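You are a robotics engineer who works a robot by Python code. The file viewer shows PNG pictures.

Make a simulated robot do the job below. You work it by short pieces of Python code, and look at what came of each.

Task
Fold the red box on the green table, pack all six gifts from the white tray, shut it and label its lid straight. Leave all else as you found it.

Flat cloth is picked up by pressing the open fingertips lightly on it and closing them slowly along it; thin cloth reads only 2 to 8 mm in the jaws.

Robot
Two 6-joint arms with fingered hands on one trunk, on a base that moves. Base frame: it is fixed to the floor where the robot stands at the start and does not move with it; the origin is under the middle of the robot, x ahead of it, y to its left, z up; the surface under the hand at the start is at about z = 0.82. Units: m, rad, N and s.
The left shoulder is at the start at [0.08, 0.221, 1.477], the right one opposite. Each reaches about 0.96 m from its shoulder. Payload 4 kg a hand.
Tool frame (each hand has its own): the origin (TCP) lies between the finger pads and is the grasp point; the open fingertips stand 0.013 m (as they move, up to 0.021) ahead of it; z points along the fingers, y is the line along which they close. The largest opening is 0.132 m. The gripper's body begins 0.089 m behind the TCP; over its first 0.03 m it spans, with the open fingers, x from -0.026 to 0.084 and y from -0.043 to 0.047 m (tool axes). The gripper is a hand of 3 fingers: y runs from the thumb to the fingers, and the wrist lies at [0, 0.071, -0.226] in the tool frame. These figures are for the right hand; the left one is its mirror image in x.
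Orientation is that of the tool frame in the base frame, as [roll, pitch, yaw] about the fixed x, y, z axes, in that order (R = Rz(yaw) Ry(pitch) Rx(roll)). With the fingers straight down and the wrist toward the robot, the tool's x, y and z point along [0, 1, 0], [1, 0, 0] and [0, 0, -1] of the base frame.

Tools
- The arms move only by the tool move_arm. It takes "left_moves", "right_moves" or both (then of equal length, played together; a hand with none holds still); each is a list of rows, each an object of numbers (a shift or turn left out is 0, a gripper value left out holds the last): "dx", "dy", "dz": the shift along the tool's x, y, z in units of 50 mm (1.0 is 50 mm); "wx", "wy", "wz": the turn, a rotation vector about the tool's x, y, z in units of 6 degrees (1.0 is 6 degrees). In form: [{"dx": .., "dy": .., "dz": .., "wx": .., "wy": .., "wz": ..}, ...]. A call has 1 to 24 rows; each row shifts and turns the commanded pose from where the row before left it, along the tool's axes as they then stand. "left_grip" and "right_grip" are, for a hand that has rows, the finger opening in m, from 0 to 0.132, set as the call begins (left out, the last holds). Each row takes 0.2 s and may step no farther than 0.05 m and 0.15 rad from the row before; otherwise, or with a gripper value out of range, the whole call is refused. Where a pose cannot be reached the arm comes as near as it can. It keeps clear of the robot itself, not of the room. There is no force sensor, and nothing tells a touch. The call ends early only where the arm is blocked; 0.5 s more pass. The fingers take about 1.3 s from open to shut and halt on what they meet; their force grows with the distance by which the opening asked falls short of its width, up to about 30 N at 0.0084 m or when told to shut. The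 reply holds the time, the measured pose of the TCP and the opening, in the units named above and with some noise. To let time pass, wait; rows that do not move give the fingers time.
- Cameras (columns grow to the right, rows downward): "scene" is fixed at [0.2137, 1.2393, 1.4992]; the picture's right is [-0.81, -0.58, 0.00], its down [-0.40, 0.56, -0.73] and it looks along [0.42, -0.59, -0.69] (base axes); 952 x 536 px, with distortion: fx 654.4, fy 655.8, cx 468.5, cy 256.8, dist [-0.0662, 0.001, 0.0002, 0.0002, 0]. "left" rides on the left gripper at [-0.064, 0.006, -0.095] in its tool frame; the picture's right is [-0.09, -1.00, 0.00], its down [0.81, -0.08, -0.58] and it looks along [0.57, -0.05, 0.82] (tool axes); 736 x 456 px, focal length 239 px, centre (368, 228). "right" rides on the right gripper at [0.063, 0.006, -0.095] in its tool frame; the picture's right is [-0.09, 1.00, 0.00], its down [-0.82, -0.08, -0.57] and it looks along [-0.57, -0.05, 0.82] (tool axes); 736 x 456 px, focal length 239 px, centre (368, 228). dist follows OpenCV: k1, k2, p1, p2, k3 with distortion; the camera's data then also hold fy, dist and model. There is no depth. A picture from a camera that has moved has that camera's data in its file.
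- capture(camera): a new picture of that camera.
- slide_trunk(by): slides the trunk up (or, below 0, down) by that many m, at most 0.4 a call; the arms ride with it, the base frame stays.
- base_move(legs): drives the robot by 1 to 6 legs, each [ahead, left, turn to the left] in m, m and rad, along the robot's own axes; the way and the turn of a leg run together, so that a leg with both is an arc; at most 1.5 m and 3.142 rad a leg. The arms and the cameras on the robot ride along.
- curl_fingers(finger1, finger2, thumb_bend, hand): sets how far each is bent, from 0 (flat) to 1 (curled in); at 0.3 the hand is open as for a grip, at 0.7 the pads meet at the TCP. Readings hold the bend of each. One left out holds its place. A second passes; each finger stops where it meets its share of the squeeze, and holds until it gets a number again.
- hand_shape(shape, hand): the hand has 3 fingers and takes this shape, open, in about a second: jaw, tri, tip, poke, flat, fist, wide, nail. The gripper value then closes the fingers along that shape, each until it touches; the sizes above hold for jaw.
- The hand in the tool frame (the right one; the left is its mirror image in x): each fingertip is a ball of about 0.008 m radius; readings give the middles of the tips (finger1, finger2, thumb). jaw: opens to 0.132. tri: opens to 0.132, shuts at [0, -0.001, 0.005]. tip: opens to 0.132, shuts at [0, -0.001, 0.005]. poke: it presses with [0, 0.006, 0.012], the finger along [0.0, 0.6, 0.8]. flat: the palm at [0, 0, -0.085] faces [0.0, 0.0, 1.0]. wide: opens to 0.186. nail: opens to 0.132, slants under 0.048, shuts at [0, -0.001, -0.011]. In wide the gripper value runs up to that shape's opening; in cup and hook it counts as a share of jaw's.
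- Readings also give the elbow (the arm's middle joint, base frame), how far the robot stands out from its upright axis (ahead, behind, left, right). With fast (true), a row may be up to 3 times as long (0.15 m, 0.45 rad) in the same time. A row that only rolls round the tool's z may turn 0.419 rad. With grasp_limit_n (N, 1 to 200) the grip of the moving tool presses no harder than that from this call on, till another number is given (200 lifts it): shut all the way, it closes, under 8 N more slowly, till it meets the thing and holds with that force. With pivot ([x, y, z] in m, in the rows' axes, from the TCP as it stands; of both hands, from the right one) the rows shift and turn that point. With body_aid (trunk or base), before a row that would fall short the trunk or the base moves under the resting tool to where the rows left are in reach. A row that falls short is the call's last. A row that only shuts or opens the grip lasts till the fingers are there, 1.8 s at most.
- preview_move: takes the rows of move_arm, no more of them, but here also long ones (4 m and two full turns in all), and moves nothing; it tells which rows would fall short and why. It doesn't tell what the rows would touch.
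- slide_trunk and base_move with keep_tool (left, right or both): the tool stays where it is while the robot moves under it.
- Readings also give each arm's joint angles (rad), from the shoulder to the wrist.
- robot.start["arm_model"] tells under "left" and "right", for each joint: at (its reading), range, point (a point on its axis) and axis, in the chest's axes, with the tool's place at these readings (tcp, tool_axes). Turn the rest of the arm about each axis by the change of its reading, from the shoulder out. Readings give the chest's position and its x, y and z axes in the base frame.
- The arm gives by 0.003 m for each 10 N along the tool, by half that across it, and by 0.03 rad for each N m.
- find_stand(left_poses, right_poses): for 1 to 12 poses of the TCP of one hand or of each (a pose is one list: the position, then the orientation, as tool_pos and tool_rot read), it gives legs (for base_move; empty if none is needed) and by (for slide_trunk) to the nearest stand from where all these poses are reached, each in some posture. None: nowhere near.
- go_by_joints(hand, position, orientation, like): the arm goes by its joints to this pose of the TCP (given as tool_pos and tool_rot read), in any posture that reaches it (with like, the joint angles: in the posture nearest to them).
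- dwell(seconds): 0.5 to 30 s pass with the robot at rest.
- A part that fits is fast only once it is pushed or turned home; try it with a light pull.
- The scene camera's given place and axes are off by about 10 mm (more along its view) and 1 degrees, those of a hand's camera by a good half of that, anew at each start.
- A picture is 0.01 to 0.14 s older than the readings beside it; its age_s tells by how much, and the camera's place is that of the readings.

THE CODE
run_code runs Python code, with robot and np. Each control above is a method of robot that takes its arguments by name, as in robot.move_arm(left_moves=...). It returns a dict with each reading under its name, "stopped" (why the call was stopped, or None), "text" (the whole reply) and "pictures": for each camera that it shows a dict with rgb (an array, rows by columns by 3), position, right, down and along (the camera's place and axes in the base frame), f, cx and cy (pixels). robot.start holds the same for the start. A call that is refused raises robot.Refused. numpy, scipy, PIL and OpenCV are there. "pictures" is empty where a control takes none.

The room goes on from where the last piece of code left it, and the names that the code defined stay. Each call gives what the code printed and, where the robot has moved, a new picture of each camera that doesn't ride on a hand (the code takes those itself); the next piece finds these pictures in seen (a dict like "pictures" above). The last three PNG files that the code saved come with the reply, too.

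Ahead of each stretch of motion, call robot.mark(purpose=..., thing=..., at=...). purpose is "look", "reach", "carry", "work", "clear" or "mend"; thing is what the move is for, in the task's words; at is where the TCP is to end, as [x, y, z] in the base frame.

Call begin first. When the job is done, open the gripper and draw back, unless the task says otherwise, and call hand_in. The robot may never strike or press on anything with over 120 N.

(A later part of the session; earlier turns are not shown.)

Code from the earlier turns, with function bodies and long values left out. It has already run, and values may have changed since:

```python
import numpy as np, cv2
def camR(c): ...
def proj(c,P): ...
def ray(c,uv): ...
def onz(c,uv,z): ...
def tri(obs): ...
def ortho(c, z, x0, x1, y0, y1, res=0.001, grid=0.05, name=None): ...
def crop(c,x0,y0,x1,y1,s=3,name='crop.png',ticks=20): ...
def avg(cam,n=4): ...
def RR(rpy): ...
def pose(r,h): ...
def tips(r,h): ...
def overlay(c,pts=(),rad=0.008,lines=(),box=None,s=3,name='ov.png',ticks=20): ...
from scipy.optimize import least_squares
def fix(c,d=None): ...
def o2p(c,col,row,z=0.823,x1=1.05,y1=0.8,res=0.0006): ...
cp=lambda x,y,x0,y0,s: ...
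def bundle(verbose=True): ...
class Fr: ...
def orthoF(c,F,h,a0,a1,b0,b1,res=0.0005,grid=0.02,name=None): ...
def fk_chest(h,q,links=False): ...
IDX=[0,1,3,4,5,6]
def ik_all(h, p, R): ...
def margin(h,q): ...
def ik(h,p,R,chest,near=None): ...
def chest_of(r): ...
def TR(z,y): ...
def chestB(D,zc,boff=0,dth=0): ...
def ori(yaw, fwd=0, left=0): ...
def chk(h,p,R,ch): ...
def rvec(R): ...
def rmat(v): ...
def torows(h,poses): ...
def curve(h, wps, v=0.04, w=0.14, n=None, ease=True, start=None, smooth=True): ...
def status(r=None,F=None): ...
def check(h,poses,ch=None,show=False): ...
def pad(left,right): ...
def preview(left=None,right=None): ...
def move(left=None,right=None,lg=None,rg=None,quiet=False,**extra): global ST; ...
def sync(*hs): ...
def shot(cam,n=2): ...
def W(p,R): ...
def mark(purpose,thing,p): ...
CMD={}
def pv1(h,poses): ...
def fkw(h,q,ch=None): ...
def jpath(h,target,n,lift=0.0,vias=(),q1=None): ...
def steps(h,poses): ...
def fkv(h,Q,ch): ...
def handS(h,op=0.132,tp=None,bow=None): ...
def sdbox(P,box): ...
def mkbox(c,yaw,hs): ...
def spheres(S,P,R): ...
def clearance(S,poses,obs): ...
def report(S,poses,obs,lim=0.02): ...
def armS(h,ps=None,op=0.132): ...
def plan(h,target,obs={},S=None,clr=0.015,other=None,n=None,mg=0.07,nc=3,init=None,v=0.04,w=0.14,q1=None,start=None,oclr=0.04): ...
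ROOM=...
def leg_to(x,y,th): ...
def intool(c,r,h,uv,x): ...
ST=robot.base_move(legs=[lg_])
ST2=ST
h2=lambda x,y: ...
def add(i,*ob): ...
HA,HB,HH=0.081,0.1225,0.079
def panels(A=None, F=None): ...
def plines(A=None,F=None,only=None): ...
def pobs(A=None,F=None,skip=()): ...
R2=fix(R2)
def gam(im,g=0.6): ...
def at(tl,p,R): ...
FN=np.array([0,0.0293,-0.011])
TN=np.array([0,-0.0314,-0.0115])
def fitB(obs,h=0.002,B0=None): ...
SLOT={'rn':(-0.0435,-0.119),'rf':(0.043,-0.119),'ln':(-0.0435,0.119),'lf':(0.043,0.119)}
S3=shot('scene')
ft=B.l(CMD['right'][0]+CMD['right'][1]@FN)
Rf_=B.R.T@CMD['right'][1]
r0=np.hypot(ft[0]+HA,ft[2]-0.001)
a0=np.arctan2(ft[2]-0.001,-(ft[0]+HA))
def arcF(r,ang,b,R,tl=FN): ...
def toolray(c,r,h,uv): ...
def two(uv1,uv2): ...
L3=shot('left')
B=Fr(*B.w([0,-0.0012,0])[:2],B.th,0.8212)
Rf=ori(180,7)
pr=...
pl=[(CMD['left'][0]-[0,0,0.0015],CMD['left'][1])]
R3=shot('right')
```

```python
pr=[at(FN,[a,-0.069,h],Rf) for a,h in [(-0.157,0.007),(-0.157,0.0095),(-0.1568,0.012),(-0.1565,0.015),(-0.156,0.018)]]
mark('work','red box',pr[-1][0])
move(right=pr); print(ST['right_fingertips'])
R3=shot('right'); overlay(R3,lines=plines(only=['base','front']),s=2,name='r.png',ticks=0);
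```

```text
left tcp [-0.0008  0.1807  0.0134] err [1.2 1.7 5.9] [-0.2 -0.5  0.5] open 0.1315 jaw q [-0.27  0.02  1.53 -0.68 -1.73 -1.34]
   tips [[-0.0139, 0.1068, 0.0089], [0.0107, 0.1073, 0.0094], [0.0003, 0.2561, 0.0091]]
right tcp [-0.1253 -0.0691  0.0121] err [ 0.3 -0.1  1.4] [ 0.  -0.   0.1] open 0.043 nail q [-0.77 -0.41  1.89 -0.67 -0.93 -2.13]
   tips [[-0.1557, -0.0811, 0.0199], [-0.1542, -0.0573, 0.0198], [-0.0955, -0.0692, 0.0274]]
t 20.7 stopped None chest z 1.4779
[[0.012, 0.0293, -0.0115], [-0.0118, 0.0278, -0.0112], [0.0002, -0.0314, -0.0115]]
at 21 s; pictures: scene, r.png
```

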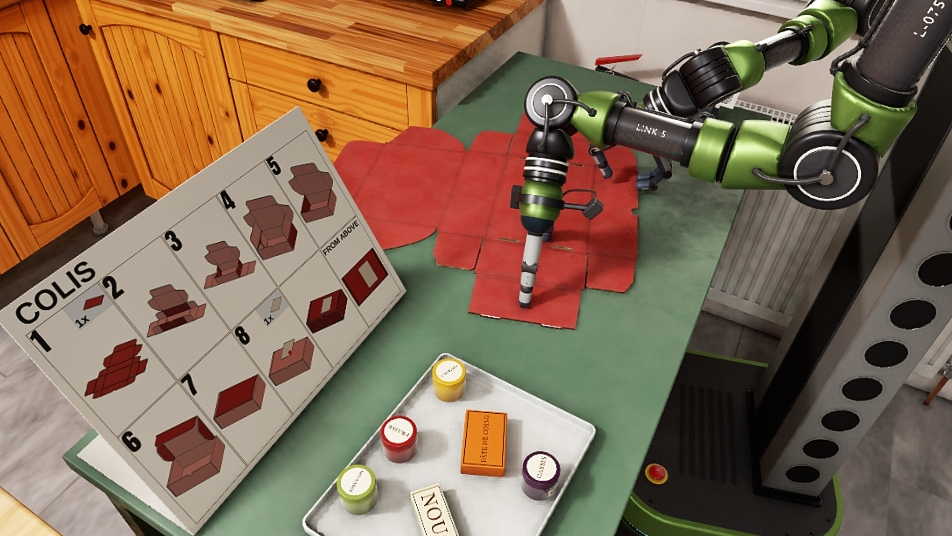

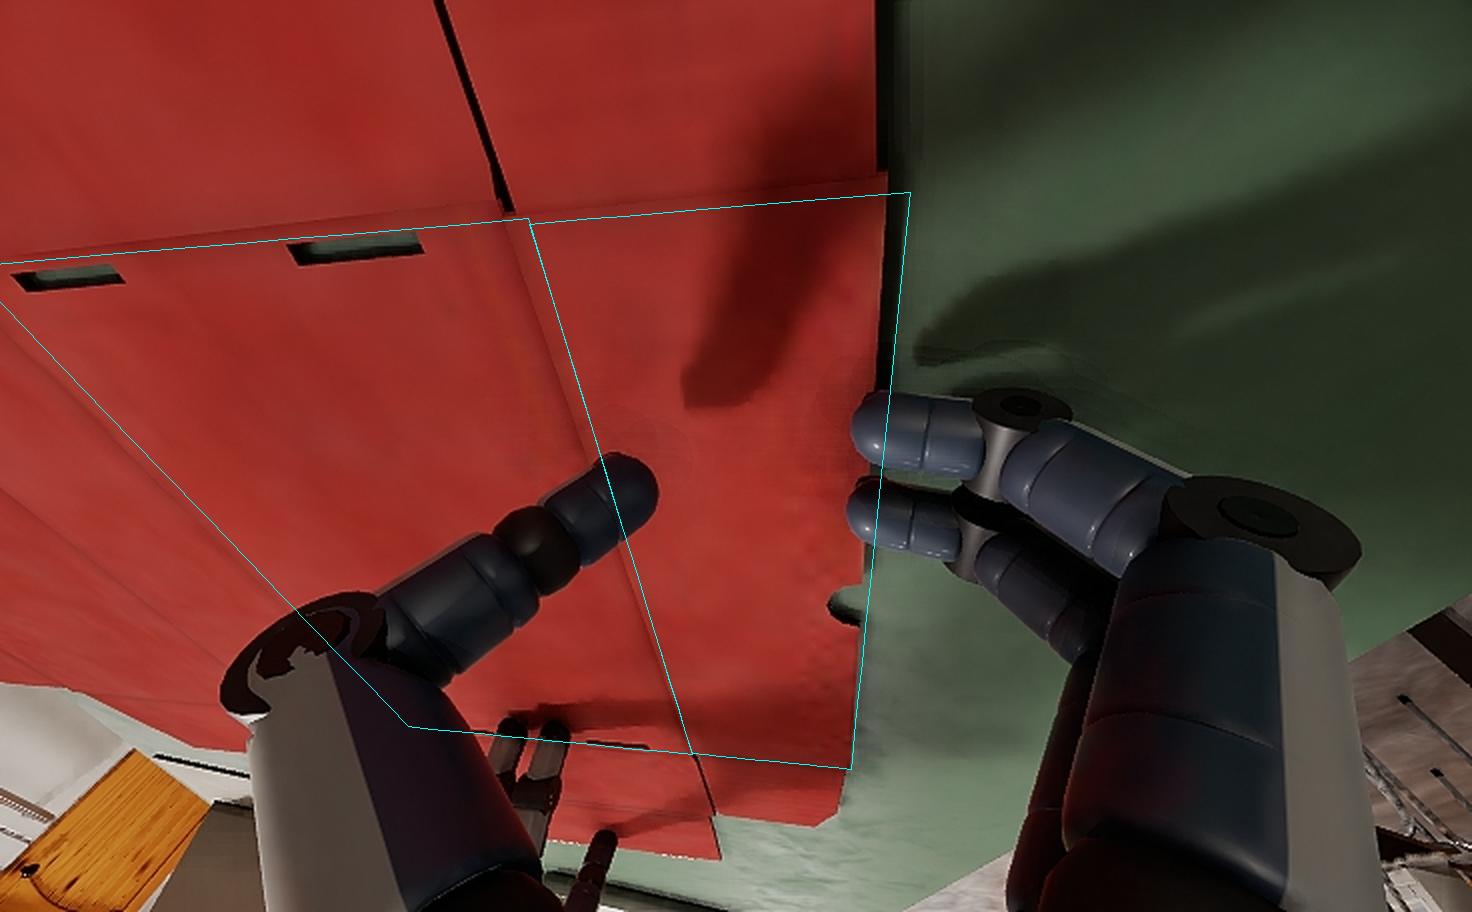

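```python
S3=shot('scene'); L3=shot('left')
B=fitB([(R3,h2(355,251),SLOT['rn']),(R3,h2(69,278),SLOT['rf']),(R3,h2(621,745),SLOT['ln']),(R3,h2(720,859),(-0.0753,0.2863)),(L3,h2(468,223),SLOT['ln']),(L3,h2(539,530),SLOT['lf'])])
overlay(S3,lines=plines(),box=(320,90,680,350),s=4,name='a.png'); overlay(L3,lines=plines(),s=2,name='b.png',ticks=0)
print('far edge',B.l([0.9573,-0.0443,0.82]),B.l([0.8156,1.1841,0.82]),'robot',B.l(np.r_[ST['robot x, y, heading'][:2],0.82]),'counter',B.l([0.9496,0.3023,0.91]))
def chz(z): c=chest_of(ST); return (np.r_[c[0][:2],z]+[0.002,0,-0.003],c[1])
def chk2(h,ps,ch):
    sols=ik_all(h,ch[1].T@(ps[0]-ch[0]),ch[1].T@ps[1])
    if not sols: return 'far'
    q=[s for s in sols if s[5]<0][0]; el=fkv(h,q[None],ch)[2][0]
    return '%s m=%.2f elb=%s'%(np.round(q[IDX],2),margin(h,q),np.round(B.l(el),2))
for z in (1.477,1.42,1.38,1.34):
    print(z)
    for nm,h,ps in [('hook','right',at(TN,[0.315,-0.145,-0.008],ori(170,-17))),('hook2','right',at(TN,[0.315,-0.145,-0.008],ori(160,-17,6))),('mid','right',at(TN,[0.22,-0.145,0.145],ori(170,0))),('end','right',at(TN,[0.0,-0.145,0.185],ori(170,10))),('end2','right',at(TN,[0.0,-0.145,0.185],ori(170,25))),('hold','left',W([-0.05,0.2,0.012],ori(-90,22)))]:
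        print('  ',nm,chk2(h,ps,chz(z)))
```

```text
Fr(0.6146,0.4222,24.33 deg) res [ 0.  -2.4  0.6 -0.5 -2.  -0.6  0.3  1.8  0.8 -0.3  2.3 -0.3]
far edge [ 0.1201 -0.5662 -0.0012] [ 0.4971  0.6114 -0.0012] robot [-0.4633  0.0091 -0.0012] counter [ 0.2559 -0.2473  0.0888]
1.477
   hook far
   hook2 far
   mid [-0.21  0.4   1.39 -0.24 -1.13 -2.77] m=0.23 elb=[-0.22 -0.18  0.32]
   end [-0.36 -0.25  2.22 -0.38 -1.18 -2.64] m=0.35 elb=[-0.45 -0.23  0.28]
   end2 [-0.43 -0.4   2.21 -0.63 -0.84 -2.38] m=0.36 elb=[-0.5  -0.25  0.29]
   hold [-0.34 -0.31  1.8  -0.78 -1.49 -0.98] m=0.51 elb=[-0.45  0.26  0.28]
1.42
   hook far
   hook2 far
   mid [-0.21  0.43  1.51 -0.23 -1.28 -2.81] m=0.19 elb=[-0.21 -0.18  0.27]
   end [-0.36 -0.19  2.34 -0.36 -1.36 -2.71] m=0.22 elb=[-0.43 -0.22  0.22]
   end2 [-0.43 -0.36  2.35 -0.55 -0.99 -2.5 ] m=0.22 elb=[-0.49 -0.25  0.23]
   hold [-0.34 -0.32  1.98 -0.78 -1.61 -1.1 ] m=0.40 elb=[-0.45  0.26  0.23]
1.38
   hook far
   hook2 far
   mid [-0.21  0.46  1.58 -0.22 -1.38 -2.83] m=0.17 elb=[-0.2  -0.18  0.24]
   end [-0.36 -0.12  2.42 -0.35 -1.49 -2.76] m=0.15 elb=[-0.4  -0.22  0.18]
   end2 [-0.43 -0.31  2.44 -0.51 -1.11 -2.58] m=0.13 elb=[-0.47 -0.24  0.19]
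   hold [-0.34 -0.32  2.09 -0.79 -1.69 -1.18] m=0.31 elb=[-0.45  0.26  0.19]
1.34
   hook far
   hook2 far
   mid [-0.21  0.5   1.64 -0.22 -1.47 -2.86] m=0.15 elb=[-0.18 -0.18  0.21]
   end [-0.36 -0.03  2.48 -0.35 -1.63 -2.81] m=0.09 elb=[-0.37 -0.21  0.14]
   end2 [-0.43 -0.24  2.52 -0.48 -1.24 -2.66] m=0.05 elb=[-0.45 -0.23  0.14]
   hold [-0.34 -0.3   2.2  -0.8  -1.78 -1.27] m=0.23 elb=[-0.45  0.26  0.15]
at 21 s; pictures: a.png, b.png
```

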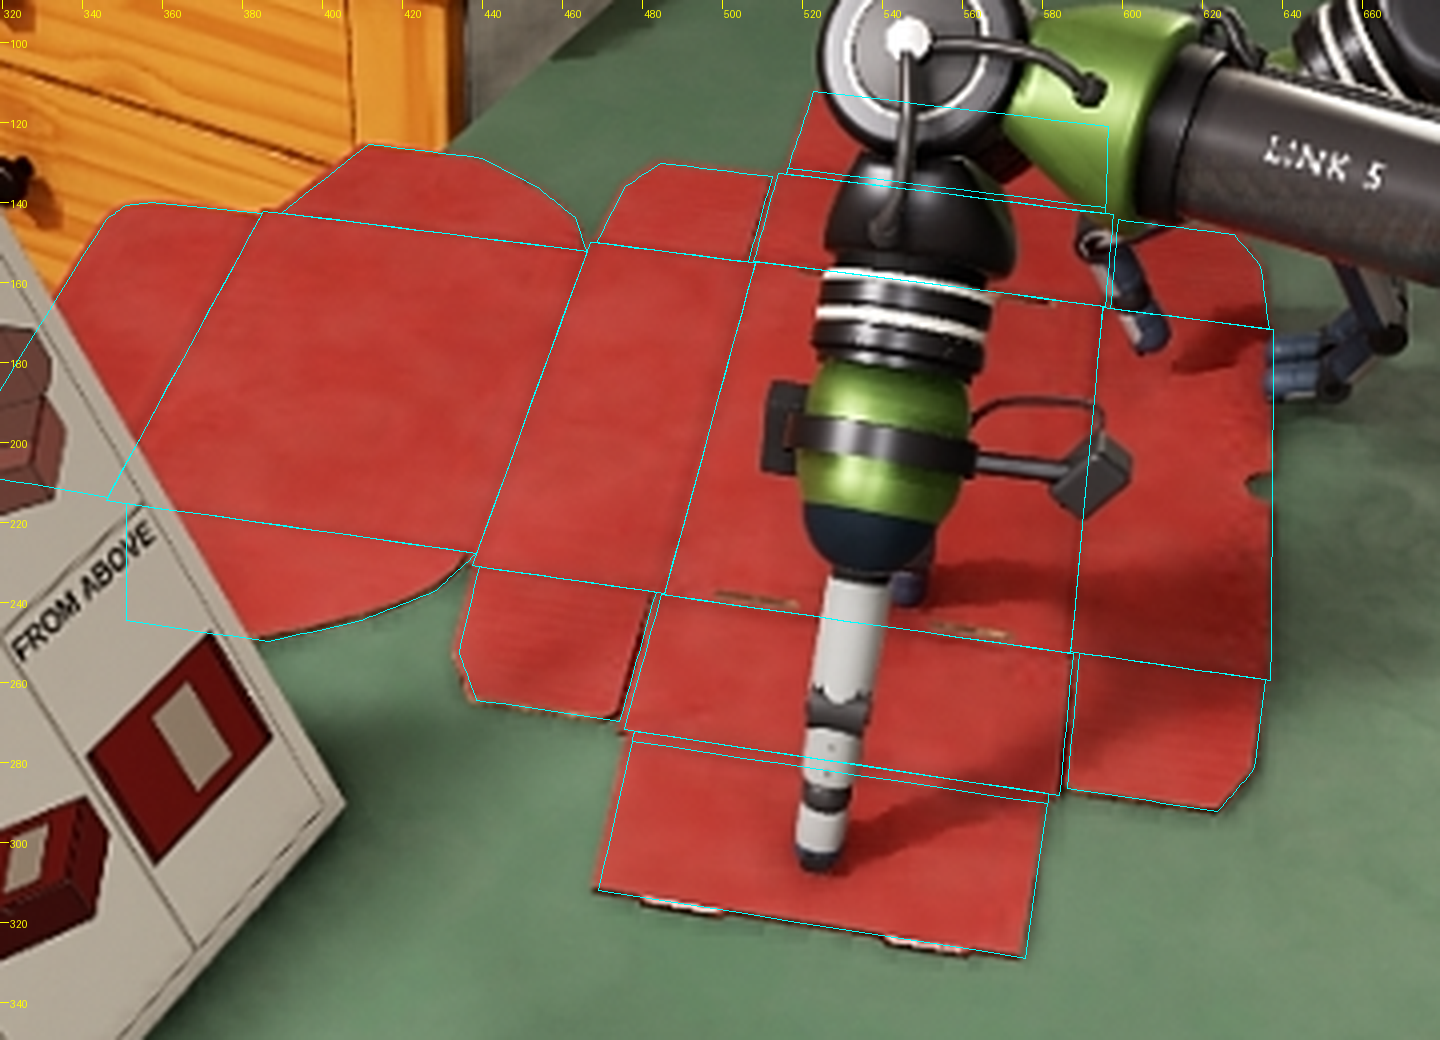

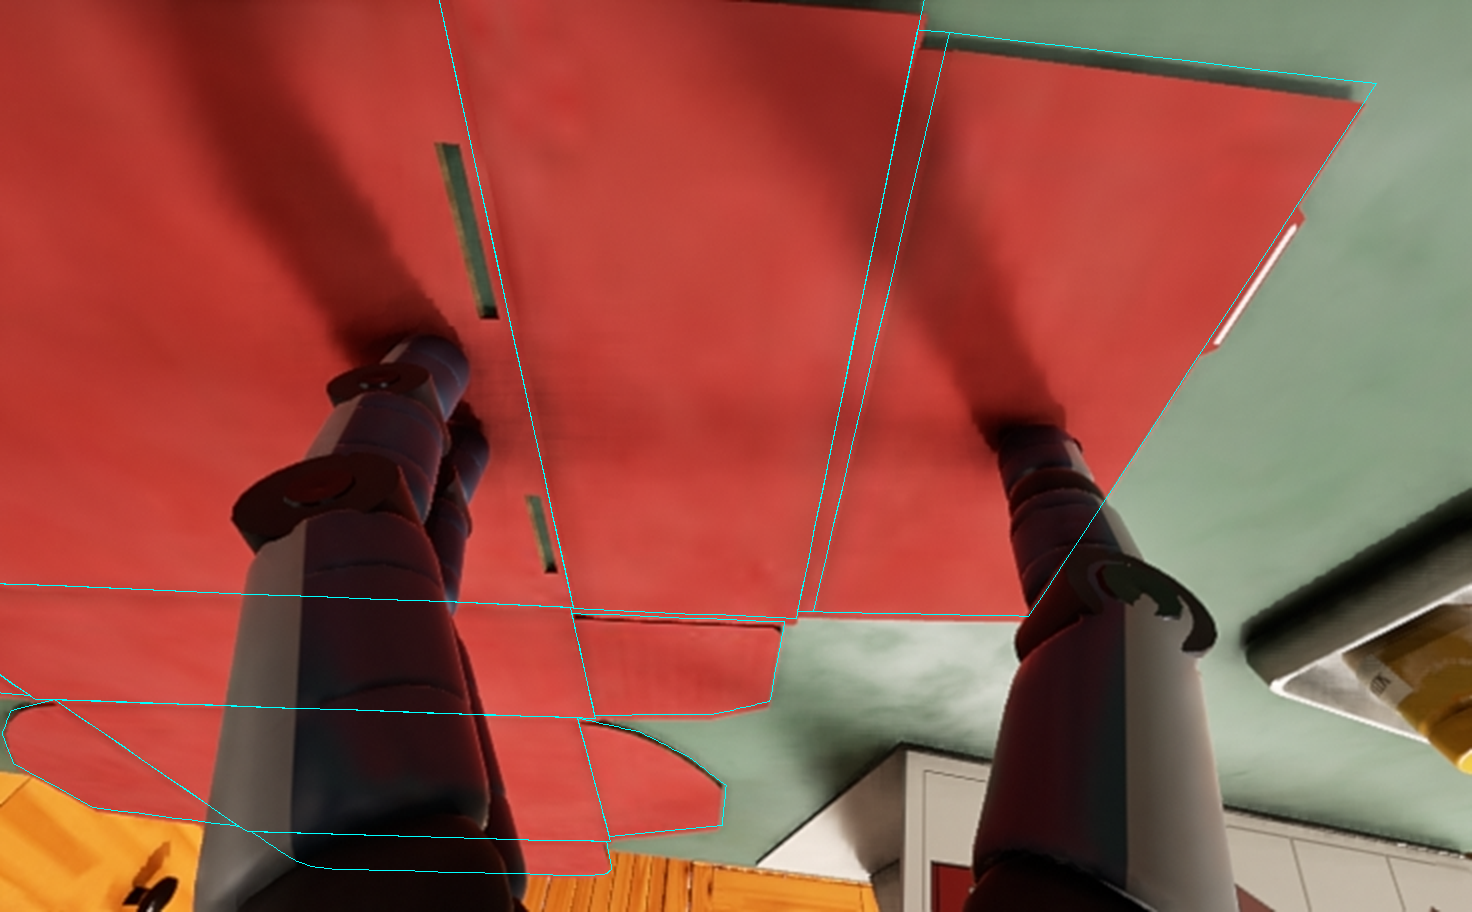

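```python
def arcK(r,deg,b,R,tl=TN): 
    a=np.radians(deg); return at(tl,[HA+r*np.cos(a),b,0.001+r*np.sin(a)],R)
def lidpath(degs,b=-0.143):
    out=[]
    for d in degs:
        r=np.interp(d,[-3,10,60,120],[0.204,0.203,0.200,0.200]); tilt=np.interp(d,[-3,8,45,90,120],[-17,-15,-3,8,20]); yaw=np.interp(d,[0,60,110],[163,170,176])
        out.append(arcK(r,d,b,ori(yaw,tilt)))
    return out
def holdR(yaw,fwd,op,h='left'):
    # lean forward, and sideways so that the thumb and the lower finger both touch
    tp=np.array([[.012,op/2+.008,.0047],[-.012,op/2+.008,.0047],[0,-op/2-.009,.0037]]); best=None
    for l in np.arange(-8,8,0.1):
        R=ori(yaw,fwd,l); z=(tp@R.T)[:,2]; e=abs(min(z[:2])-z[2])
        if best is None or e<best[0]: best=(e,R,-z[2])
    return best[1],best[2]
Rh,dh=holdR(-90,10,0.07); hl=W([-0.045,0.238,0.0095+dh-0.004],Rh)
hd=np.array([np.cos(ST['robot x, y, heading'][2]),np.sin(ST['robot x, y, heading'][2]),0])
for fw,dz in [(0.125,0),(0.10,0.04),(0.08,0.08)]:
    sh=lambda ps:[(p-hd*fw+[0,0,dz],R) for p,R in ps]
    ps=sh([at(TN,[0.24,-0.143,0.05],ori(170,0)),at(TN,[0.313,-0.143,0.03],ori(163,-17)),at(TN,[0.313,-0.143,-0.009],ori(163,-17))]+lidpath(np.arange(-3,121,8)))
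    print(fw,dz); check('right',ps); check('left',sh([hl])); preview(sh([hl]),ps)
ps=[at(TN,[0.313,-0.143,0.03],ori(163,-17)),at(TN,[0.313,-0.143,-0.009],ori(163,-17))]+lidpath(np.arange(-3,121,8))
report(handS('right',tp=ST['right_fingertips']),ps,ROOM,0.03)
```

```text
0.125 0
right 19 rows; margins [0.35 0.41 0.48 0.45 0.41 0.37 0.34 0.32 0.3  0.28 0.27 0.27 0.27 0.28 0.26 0.2  0.16 0.14 0.16] max dq 0.67 end q [-0.76 -0.72  2.4  -0.79 -0.99 -2.15]
left 1 rows; margins [0.49] max dq 0.00 end q [-0.23 -0.54  1.99 -0.68 -1.51 -1.17]
every row is in reach
left fingertips at the last pose, as now bent (base frame): [[0.38, 0.503, 0.828], [0.402, 0.513, 0.832], [0.33, 0.644, 0.825]]
right fingertips at the last pose, as now bent (base frame): [[0.5, 0.211, 0.98], [0.492, 0.233, 0.981], [0.549, 0.242, 1.001]]
0.1 0.04
right 19 rows; margins [0.3  0.38 0.43 0.41 0.37 0.34 0.31 0.28 0.26 0.24 0.23 0.22 0.21 0.22 0.23 0.16 0.1  0.07 0.07] max dq 0.70 end q [-0.64 -0.64  2.49 -0.64 -1.04 -2.38]
left 1 rows; margins [0.4] max dq 0.00 end q [-0.2  -0.5   2.08 -0.68 -1.6  -1.28]
every row is in reach
left fingertips at the last pose, as now bent (base frame): [[0.403, 0.513, 0.868], [0.425, 0.522, 0.872], [0.353, 0.653, 0.865]]
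right fingertips at the last pose, as now bent (base frame): [[0.523, 0.22, 1.02], [0.515, 0.243, 1.021], [0.572, 0.251, 1.041]]
0.08 0.08
right 19 rows; margins [ 0.26  0.35  0.39  0.37  0.34  0.31  0.28  0.25  0.23  0.21  0.19  0.18  0.17  0.17  0.17  0.13  0.06  0.01 -0.  ] max dq 0.71 end q [-0.57 -0.54  2.57 -0.54 -1.14 -2.55]
left 1 rows; margins [0.31] max dq 0.00 end q [-0.18 -0.44  2.17 -0.69 -1.7  -1.38]
right hand would fall short: row 19 (row 19: joint 3 at its end (1 is at the shoulder); short by 0.019 m and 0.035 rad; the last pose is in reach with the trunk moved by 0.05 m; with body_aid the robot looks for a place from which the rows are in reach)
left fingertips at the last pose, as now bent (base frame): [[0.422, 0.52, 0.908], [0.444, 0.53, 0.912], [0.372, 0.661, 0.905]]
right fingertips at the last pose, as now bent (base frame): [[0.542, 0.228, 1.06], [0.534, 0.25, 1.061], [0.591, 0.258, 1.081]]
   near table -0.0017 row 2 sphere 21
at 21 s; pictures: scene
```

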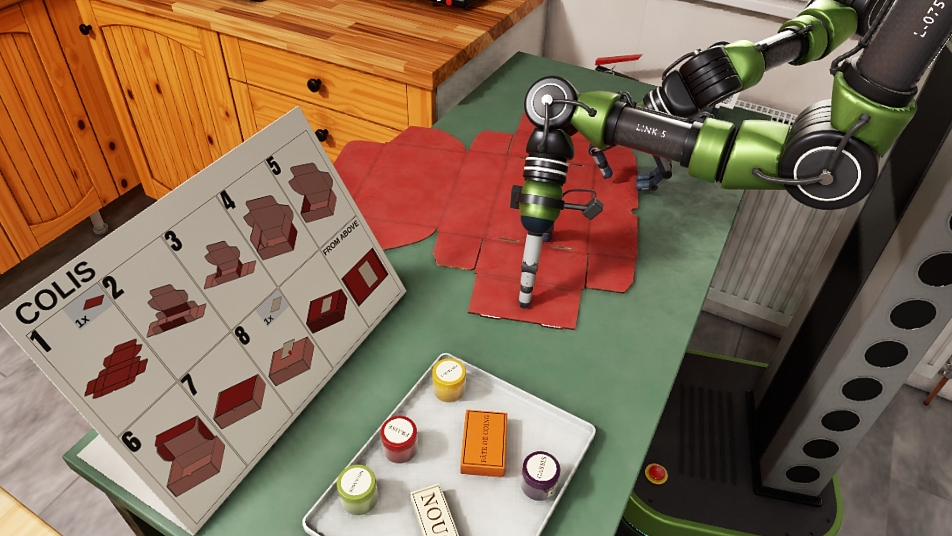

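```python
pre=at(TN,[0.316,-0.143,0.04],ori(163,-17)); pre0=(pre[0]-hd*0.122,pre[1])
pr=curve('right',[at(TN,[-0.06,-0.085,0.05],ori(177,3)),pre0],v=0.035)
n=len(pr)
pl=curve('left',[(CMD['left'][0]+[0,0,0.02],CMD['left'][1]),(hl[0]+[0,0,0.018],hl[1])],n=n-1)+[(hl[0]+[0,0,0.008],hl[1]),hl]
check('right',pr);check('left',pl)
mark('reach','red box',pre[0])
move(pl[:2],pr[:2],quiet=True); move(pl[2:],pr[2:],lg=0.07)
off={h:(CMD[h][0]-pose(ST,h)[0]) for h in CMD}
ST=robot.base_move(legs=[[0.122,0,0]],keep_tool='left'); print(ST['text'][:200]); print(ST['robot x, y, heading'])
sync('right'); status()
R4=shot('right'); overlay(R4,lines=plines(),s=2,name='r.png',ticks=0);
```

```text
right 10 rows; margins [0.66 0.59 0.48 0.42 0.38 0.36 0.35 0.36 0.38 0.4 ] max dq 0.23 end q [-0.23  0.58  0.85 -0.29 -1.1  -2.6 ]
left 11 rows; margins [0.27 0.24 0.26 0.3  0.33 0.36 0.39 0.42 0.44 0.46 0.48] max dq 0.05 end q [-0.13 -0.22  1.77 -0.68 -1.53 -1.31]
left tcp [-0.0439  0.2389  0.0169] err [1.1 0.9 6.2] [ 0.5 -0.1  0. ] open 0.0688 jaw q [-0.14 -0.23  1.79 -0.69 -1.54 -1.31]
   tips [[-0.0551, 0.1957, 0.0109], [-0.0312, 0.1962, 0.0149], [-0.0435, 0.2836, 0.0115]]
right tcp [ 0.1615 -0.1291  0.0371] err [-0.6 -0.7 -0.7] [ 0.2  0.  -0.2] open 0.0444 nail q [-0.23  0.56  0.87 -0.28 -1.11 -2.6 ]
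   tips [[0.1338, -0.1316, 0.056], [0.1406, -0.1092, 0.055], [0.1935, -0.1386, 0.0393]]
t 24.0 stopped None chest z 1.4761
clock: 27.1
left_tool_pos: [0.4769, 0.624, 0.8394]
left_tool_rot: [3.114, -0.179, 0.426]
left_opening: 0.0692
left_shape: jaw
left_bend: [0.49, 0.49, 0.49]
left_fingertips: [[-0.0121, 0.0431, 0.0051],
[0.296, 0.2868, 0.38]
left tcp [-0.0423  0.2406  0.0182] err [2.7 2.6 7.5] [ 0.5 -0.3 -0. ] open 0.0692 jaw q [-0.23 -0.54  2.01 -0.69 -1.53 -1.18]
   tips [[-0.0535, 0.1974, 0.0122], [-0.0296, 0.1979, 0.0162], [-0.0418, 0.2853, 0.0128]]
right tcp [ 0.2839 -0.1353  0.0379] err [0. 0. 0.] [0. 0. 0.] open 0.0444 nail q [-0.23  0.56  0.87 -0.28 -1.11 -2.61]
   tips [[0.2562, -0.1379, 0.0568], [0.2629, -0.1155, 0.0558], [0.3159, -0.1448, 0.0401]]
t 27.1 stopped None chest z 1.476
at 27 s; pictures: scene, r.png
```

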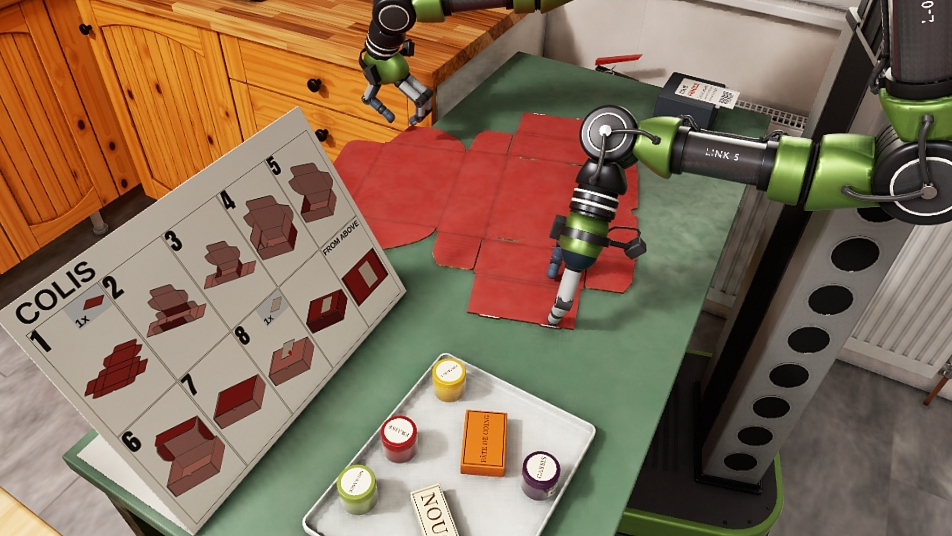

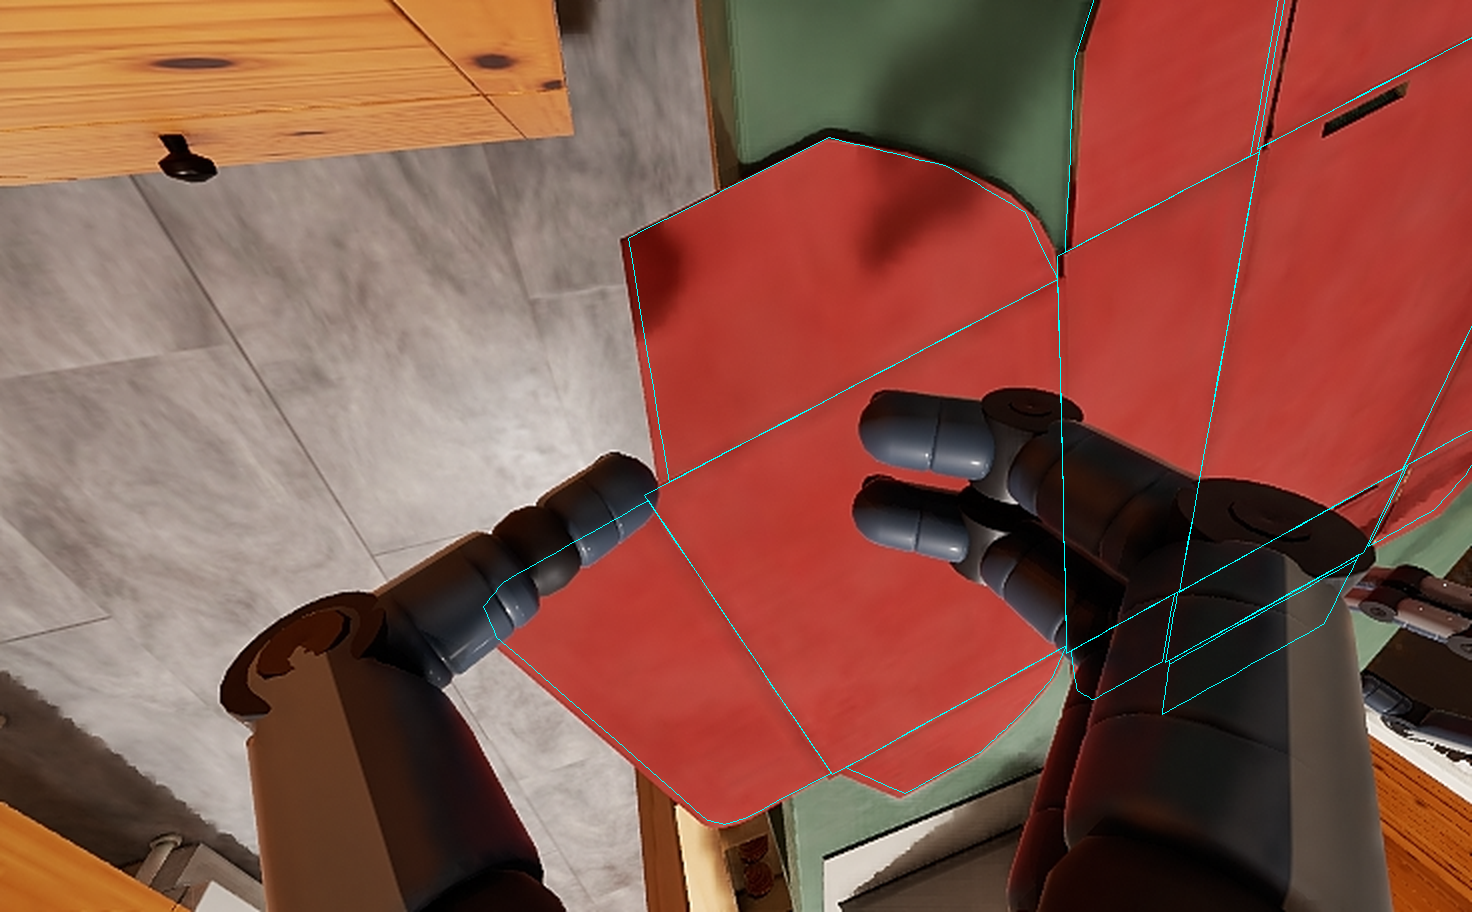

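```python
print('table edge',[B.l(onz(R4,h2(*u),0.8205)) for u in [(697,2),(716,188)]],'flap edge',[B.l(onz(R4,h2(*u),0.823)) for u in [(621,239),(658,480)]])
sync('left')
u_=np.array([0,.588,.809]); n_=np.array([0,.809,-.588]); Re=0.220
def lidpose(d,b=-0.143):
    tilt=np.interp(d,[0,15,40,65,90,120],[-21,-19,-12,-2,8,20]); yaw=np.interp(d,[0,60,110],[163,171,177]); R=ori(yaw,tilt)
    s=np.interp(d,[0,10,35,60],[0.0054,0.009,0.018,0.019]); a=np.radians(d)
    p1=at(TN-s*u_+0.0085*n_,[HA+Re*np.cos(a),b,Re*np.sin(a)],R)
    p2=at(TN,[HA+0.201*np.cos(a)+0.009*np.sin(a),b,0.001+0.201*np.sin(a)-0.009*np.cos(a)],R)
    w=np.interp(d,[35,55],[0,1]); return (p1[0]*(1-w)+p2[0]*w,p1[1])
pr=[at(TN,[0.316,-0.143,0.028],ori(163,-18)),at(TN,[0.316,-0.143,0.010],ori(163,-20)),at(TN,[0.315,-0.143,-0.004],ori(163,-21)),at(TN,[0.312,-0.143,-0.010],ori(163,-21)),at(TN,[0.305,-0.143,-0.0105],ori(163,-21))]+[lidpose(d) for d in [0,2,5,9,14,19,24,29,33,35]]
print(np.array([B.l(p+R@TN) for p,R in pr]))
pl=[(CMD['left'][0]+B.R@np.array(d),CMD['left'][1]) for d in [(0,-0.005,-0.001),(0,-0.006,-0.005),(0,-0.006,-0.008)]]
check('right',pr); preview(pl,pr)
```

```text
table edge [array([ 0.2478, -0.219 , -0.0007]), array([ 0.2587, -0.1844, -0.0007])] flap edge [array([ 0.2867, -0.1839,  0.0018]), array([ 0.3115, -0.1162,  0.0018])]
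[[ 0.316  -0.143   0.028 ]
 [ 0.316  -0.143   0.01  ]
 [ 0.315  -0.143  -0.004 ]
 [ 0.312  -0.143  -0.01  ]
 [ 0.305  -0.143  -0.0105]
 [ 0.3009 -0.1441 -0.01  ]
 [ 0.3003 -0.1439 -0.0027]
 [ 0.2988 -0.1437  0.0081]
 [ 0.2959 -0.1435  0.0226]
 [ 0.2907 -0.1432  0.0403]
 [ 0.2841 -0.1429  0.0575]
 [ 0.2761 -0.1427  0.0742]
 [ 0.2665 -0.1424  0.0901]
 [ 0.2578 -0.1423  0.1022]
 [ 0.2532 -0.1422  0.108 ]]
right 15 rows; margins [0.41 0.44 0.31 0.24 0.43 0.45 0.43 0.4  0.37 0.34 0.32 0.3  0.28 0.27 0.26] max dq 0.23 end q [-0.25  0.3   1.48 -0.23 -1.37 -2.74]
every row is in reach
left fingertips at the last pose, as now bent (base frame): [[0.488, 0.575, 0.824], [0.509, 0.585, 0.828], [0.463, 0.659, 0.825]]
right fingertips at the last pose, as now bent (base frame): [[0.847, 0.374, 0.943], [0.842, 0.397, 0.942], [0.903, 0.398, 0.93]]
at 27 s; pictures: scene
```

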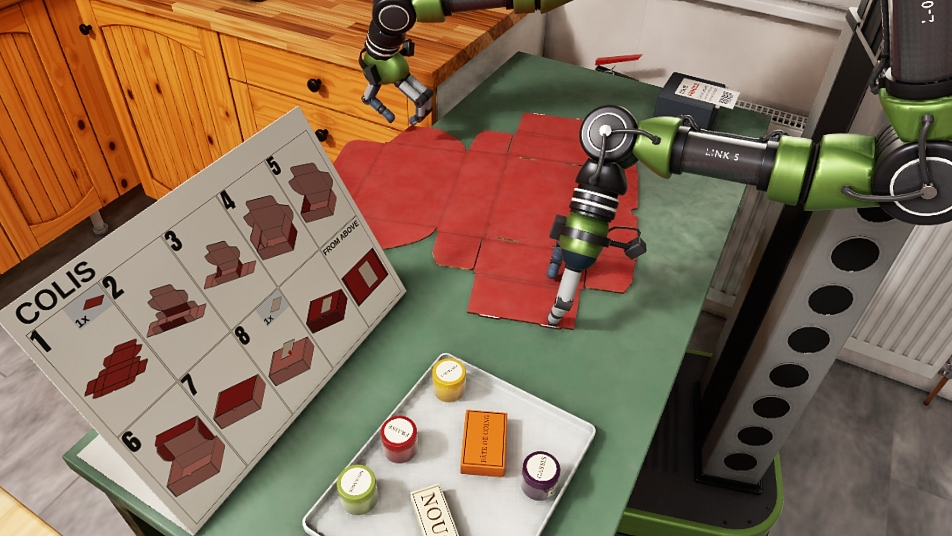

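```python
mark('work','red box',pr[-1][0])
move(pl,pr)
R4=shot('right'); L4=shot('left'); A=dict(k=35)
overlay(R4,lines=plines(A),s=2,name='r.png',ticks=0);overlay(L4,lines=plines(A),s=2,name='l.png',ticks=0);
```

```text
left tcp [-0.0411  0.2339  0.0158] err [ 1.2 -0.7  5.6] [ 0.5  0.1 -0.3] open 0.0702 jaw q [-0.27 -0.53  2.   -0.7  -1.55 -1.16]
   tips [[-0.0521, 0.1922, 0.0104], [-0.0286, 0.1912, 0.0134], [-0.04, 0.281, 0.0117]]
right tcp [ 0.2208 -0.1358  0.1054] err [ 0.1 -0.3  1.5] [-0.2 -0.1 -0.1] open 0.0446 nail q [-0.24  0.29  1.49 -0.23 -1.36 -2.74]
   tips [[0.1922, -0.1409, 0.1225], [0.1972, -0.118, 0.1221], [0.2533, -0.1424, 0.11]]
t 30.6 stopped None chest z 1.4777
at 31 s; pictures: scene, r.png, l.png
```

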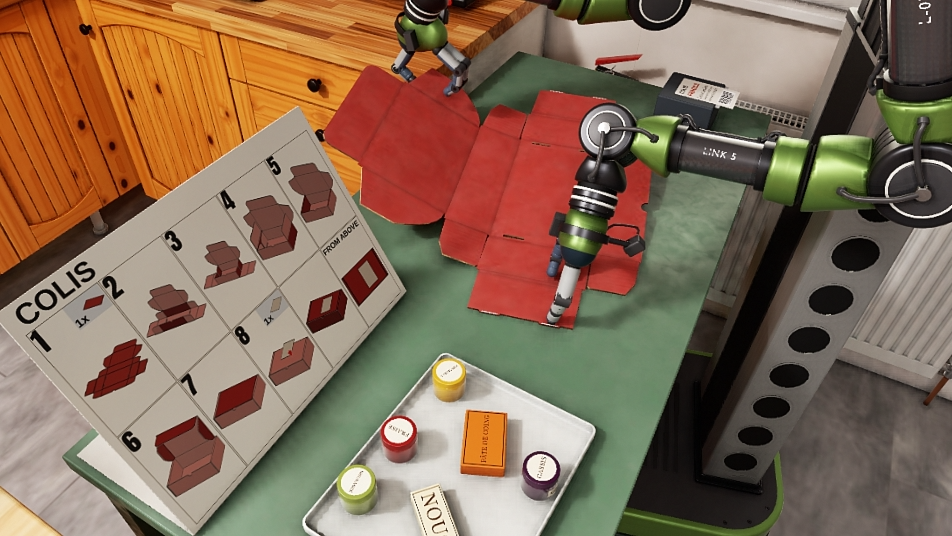

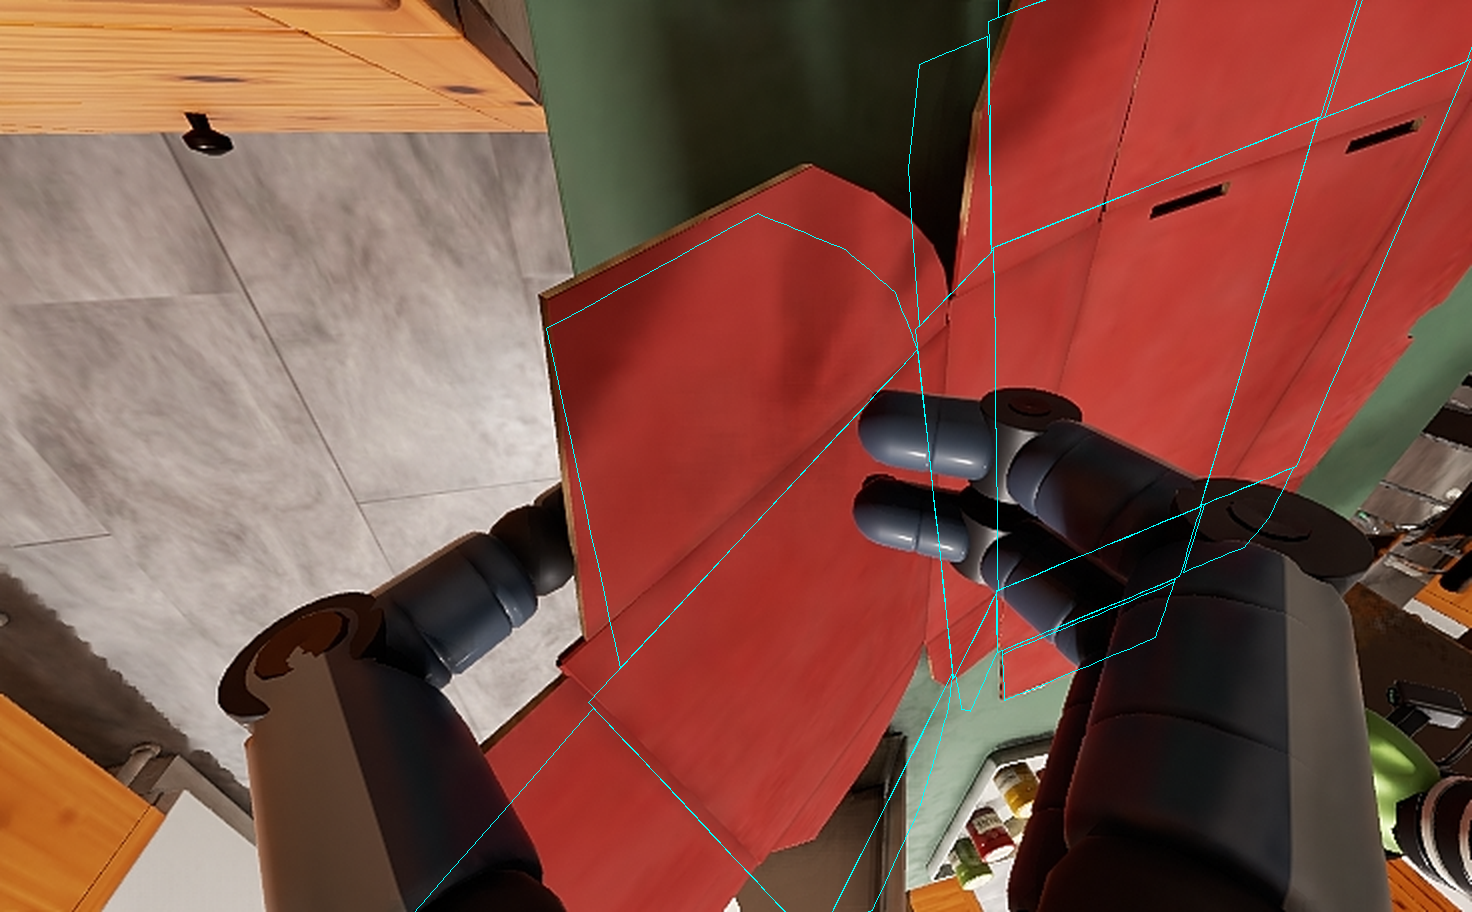

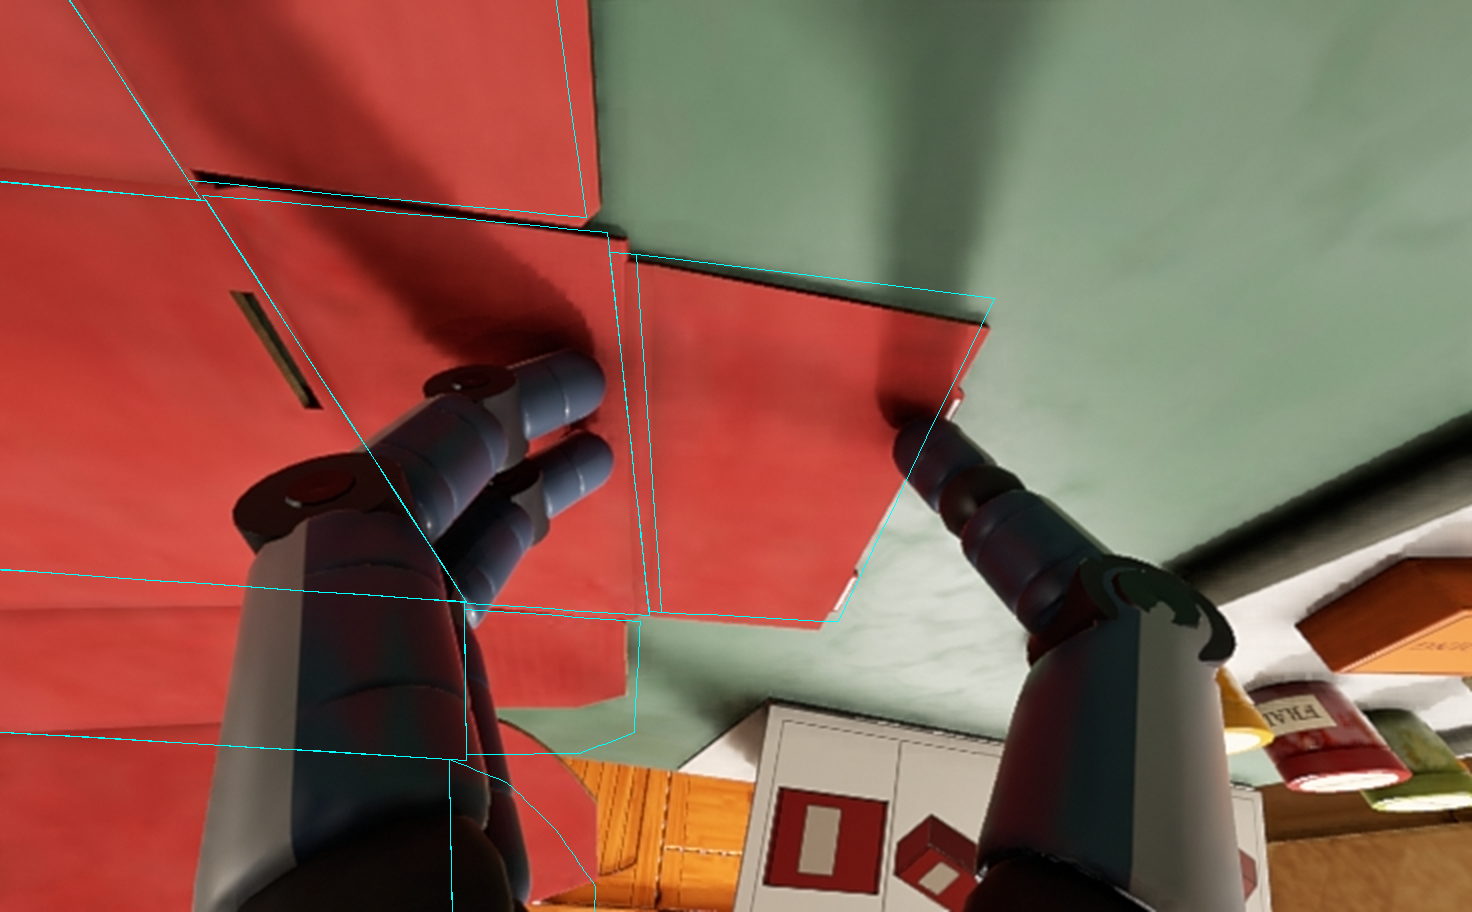

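```python
S4=shot('scene',4)
crop(S4,310,50,670,340,4,'a.png',ticks=20);
```

```text
at 31 s; pictures: a.png
```

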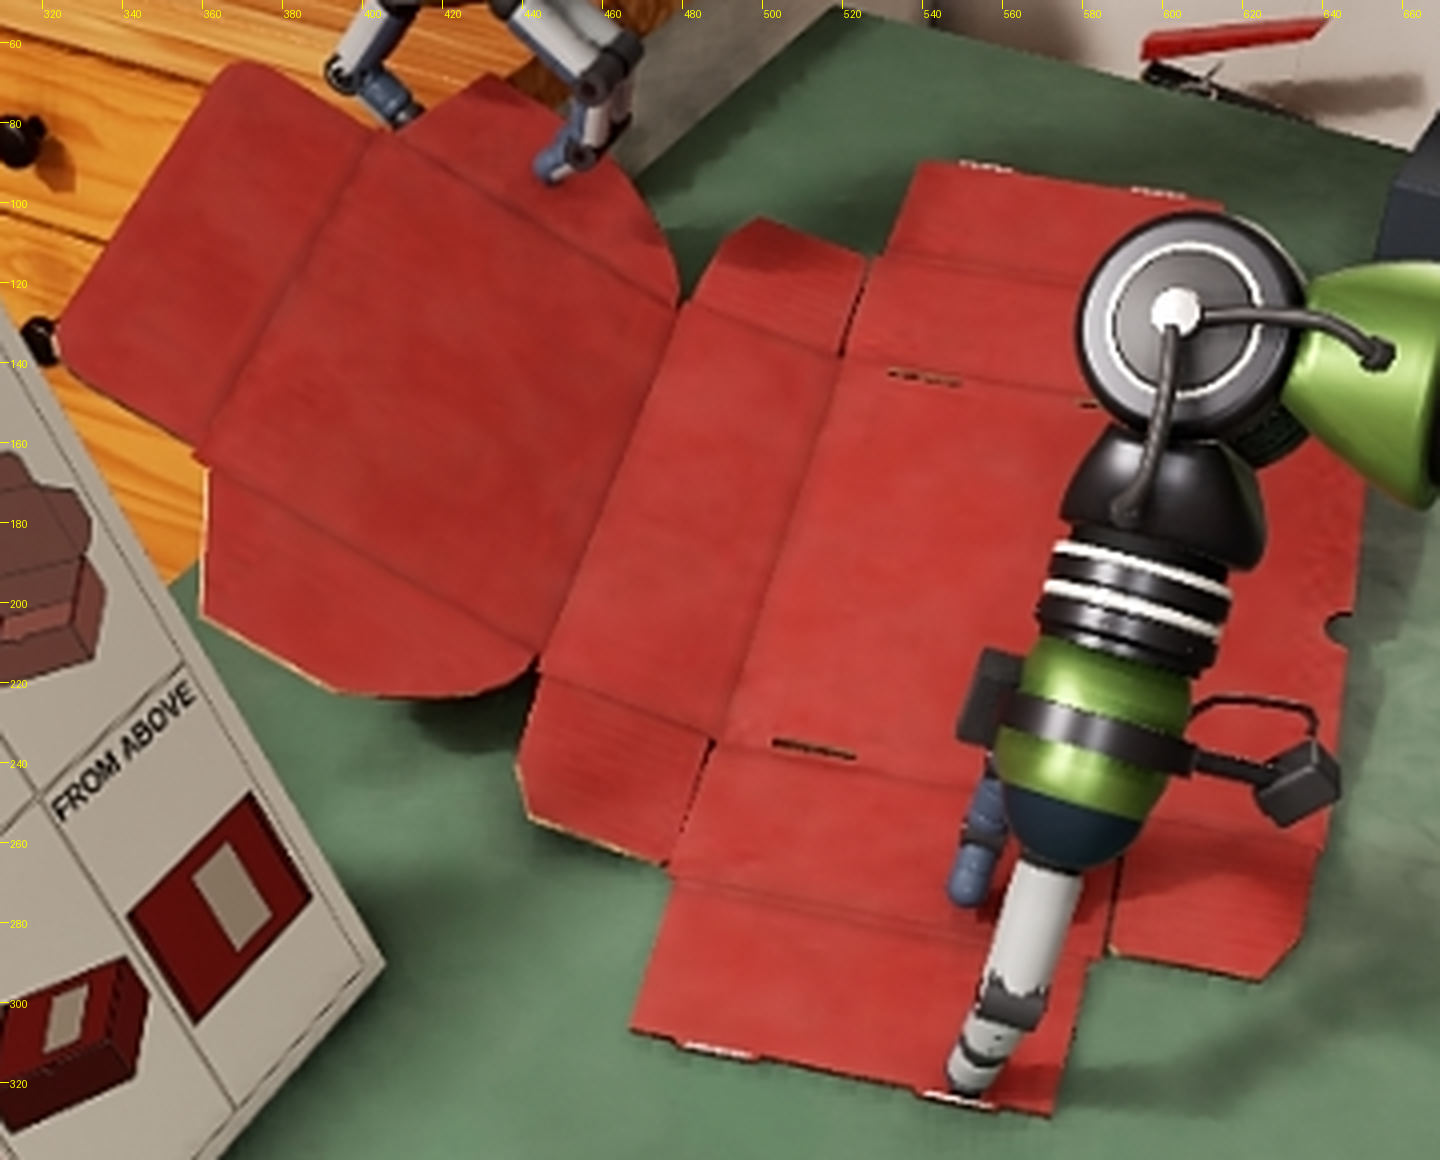

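```python
lib9=r'''
def MP(pn,name):
    P=pn
    loc=lambda k,x,y:P[k][1][0]+P[k][1][1]@np.array([x,y,0.001])
    if isinstance(name,tuple):
        if len(name)==2: return P[name[0]][0][name[1]]+P[name[0]][1][1][:,2]*0.0005
        return loc(*name)
    return loc('base',*SLOT[name])
def fitbox(obs,A0,free,six=False,F0=None,pri=40,fixB=False):
    F0=F0 or B
    def mk(x):
        F=Fr(F0.o[0]+x[0],F0.o[1]+x[1],F0.th+x[2],0.8212+x[3]); F.R=F.R@rmat([x[4],x[5],0])
        return F,{**A0,**{k:A0.get(k,0)+100*v for k,v in zip(free,x[6:])}}
    def res(x):
        F,A=mk(x); pn=panels(A,F)
        return np.concatenate([proj(c,MP(pn,n))-uv for c,uv,n in obs]+[x[3:6]*(1 if six else 1e5),x[:3]*(1e5 if fixB else 5),x[6:]*100/pri])
    s=least_squares(res,np.zeros(6+len(free)),x_scale=0.01,loss='soft_l1',f_scale=1.5); F,A=mk(s.x)
    print(F,'h,roll,pitch',np.round(s.x[3],4),np.round(np.degrees(s.x[4:6]),1),{k:round(float(v),1) for k,v in A.items()})
    print('  res',np.round(np.hypot(*s.fun[:2*len(obs)].reshape(-1,2).T),1))
    return F,A
'''
exec(lib9)
c4=lambda x,y:cp(x,y,310,50,4)
# polygon vertex order: rect: 0 hinge -y, 1 edge -y, 2 edge +y, 3 hinge +y
obs=[(S4,c4(925,377),'rf'),(S4,c4(813,747),'lf'),(S4,c4(921,160),('ir',2)),(S4,c4(630,1029),('il',1)),(S4,c4(1052,1115),('il',2)),
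 (S4,c4(759,216),('ekr',2)),(S4,c4(528,817),('ekl',2)),(S4,c4(492,72),('dr',4)),(S4,c4(202,615),('dl',4)),(S4,c4(194,457),('lid',2)),(S4,c4(538,657),('lid',3)),(S4,c4(678,307),('lid',0)),
 (S4,c4(1326,629),('front',0.068,0)),(S4,c4(1263,981),('efl',2)),(S4,c4(1322,849),('front',1)),(S4,c4(225,67),('tuck',3)),(S4,c4(57,330),('tuck',4)),
 (R4,h2(1189,200),'rf'),(R4,h2(1385,135),'rn'),(R4,h2(542,296),('dr',4)),(R4,h2(812,165),('dr',3)),(R4,h2(560,662),('lid',1)),(R4,h2(948,310),('lid',0)),
 (L4,h2(276,349),'ln'),(L4,h2(988,326),('il',2)),(L4,h2(820,628),('il',1)),(L4,h2(626,694),('ekl',2))]
F4,A4=fitbox(obs,dict(k=20),['k','lid','dr','dl','tuck','f','sl','sr','il','efl','ekl','ekr'],six=True)
pn=panels(A4,F4)
for k in ['base','front','ir','il','efr','back']: print(k,np.round(B.l(pn[k][0]),3).tolist())
overlay(S4,lines=plines(A4,F4),box=(310,50,670,340),s=4,name='a.png');
```

```text
Fr(0.6052,0.4146,20.77 deg) h,roll,pitch 0.0185 [-7.9 -0.2] {'k': 14.8, 'lid': 13.1, 'dr': 2.8, 'dl': 4.0, 'tuck': 3.6, 'f': -1.0, 'sl': 7.8, 'sr': -1.9, 'il': -0.3, 'efl': 7.1, 'ekl': 5.9, 'ekr': -2.7}
  res [1.7 0.2 0.1 0.9 1.1 0.2 1.3 0.8 1.1 1.  1.2 0.5 0.7 1.9 0.5 1.4 1.4 2.  2.5 4.8 1.6 1.4 9.  2.5 2.2 2.8 2.9]
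base [[-0.1, -0.119, 0.037], [0.062, -0.129, 0.037], [0.077, 0.113, 0.003], [-0.085, 0.123, 0.003]]
front [[-0.085, 0.122, 0.003], [-0.163, 0.127, 0.001], [-0.178, -0.113, 0.035], [-0.1, -0.118, 0.036]]
ir [[-0.102, -0.204, 0.045], [-0.105, -0.281, 0.054], [0.046, -0.29, 0.054], [0.053, -0.214, 0.046]]
il [[0.079, 0.199, 0.003], [0.081, 0.276, 0.003], [-0.069, 0.286, 0.002], [-0.077, 0.208, 0.003]]
efr [[-0.104, -0.118, 0.036], [-0.108, -0.194, 0.047], [-0.164, -0.191, 0.046], [-0.175, -0.165, 0.042], [-0.176, -0.113, 0.035]]
back [[0.062, -0.128, 0.037], [0.138, -0.13, 0.057], [0.153, 0.11, 0.024], [0.077, 0.112, 0.004]]
at 31 s; pictures: a.png
```

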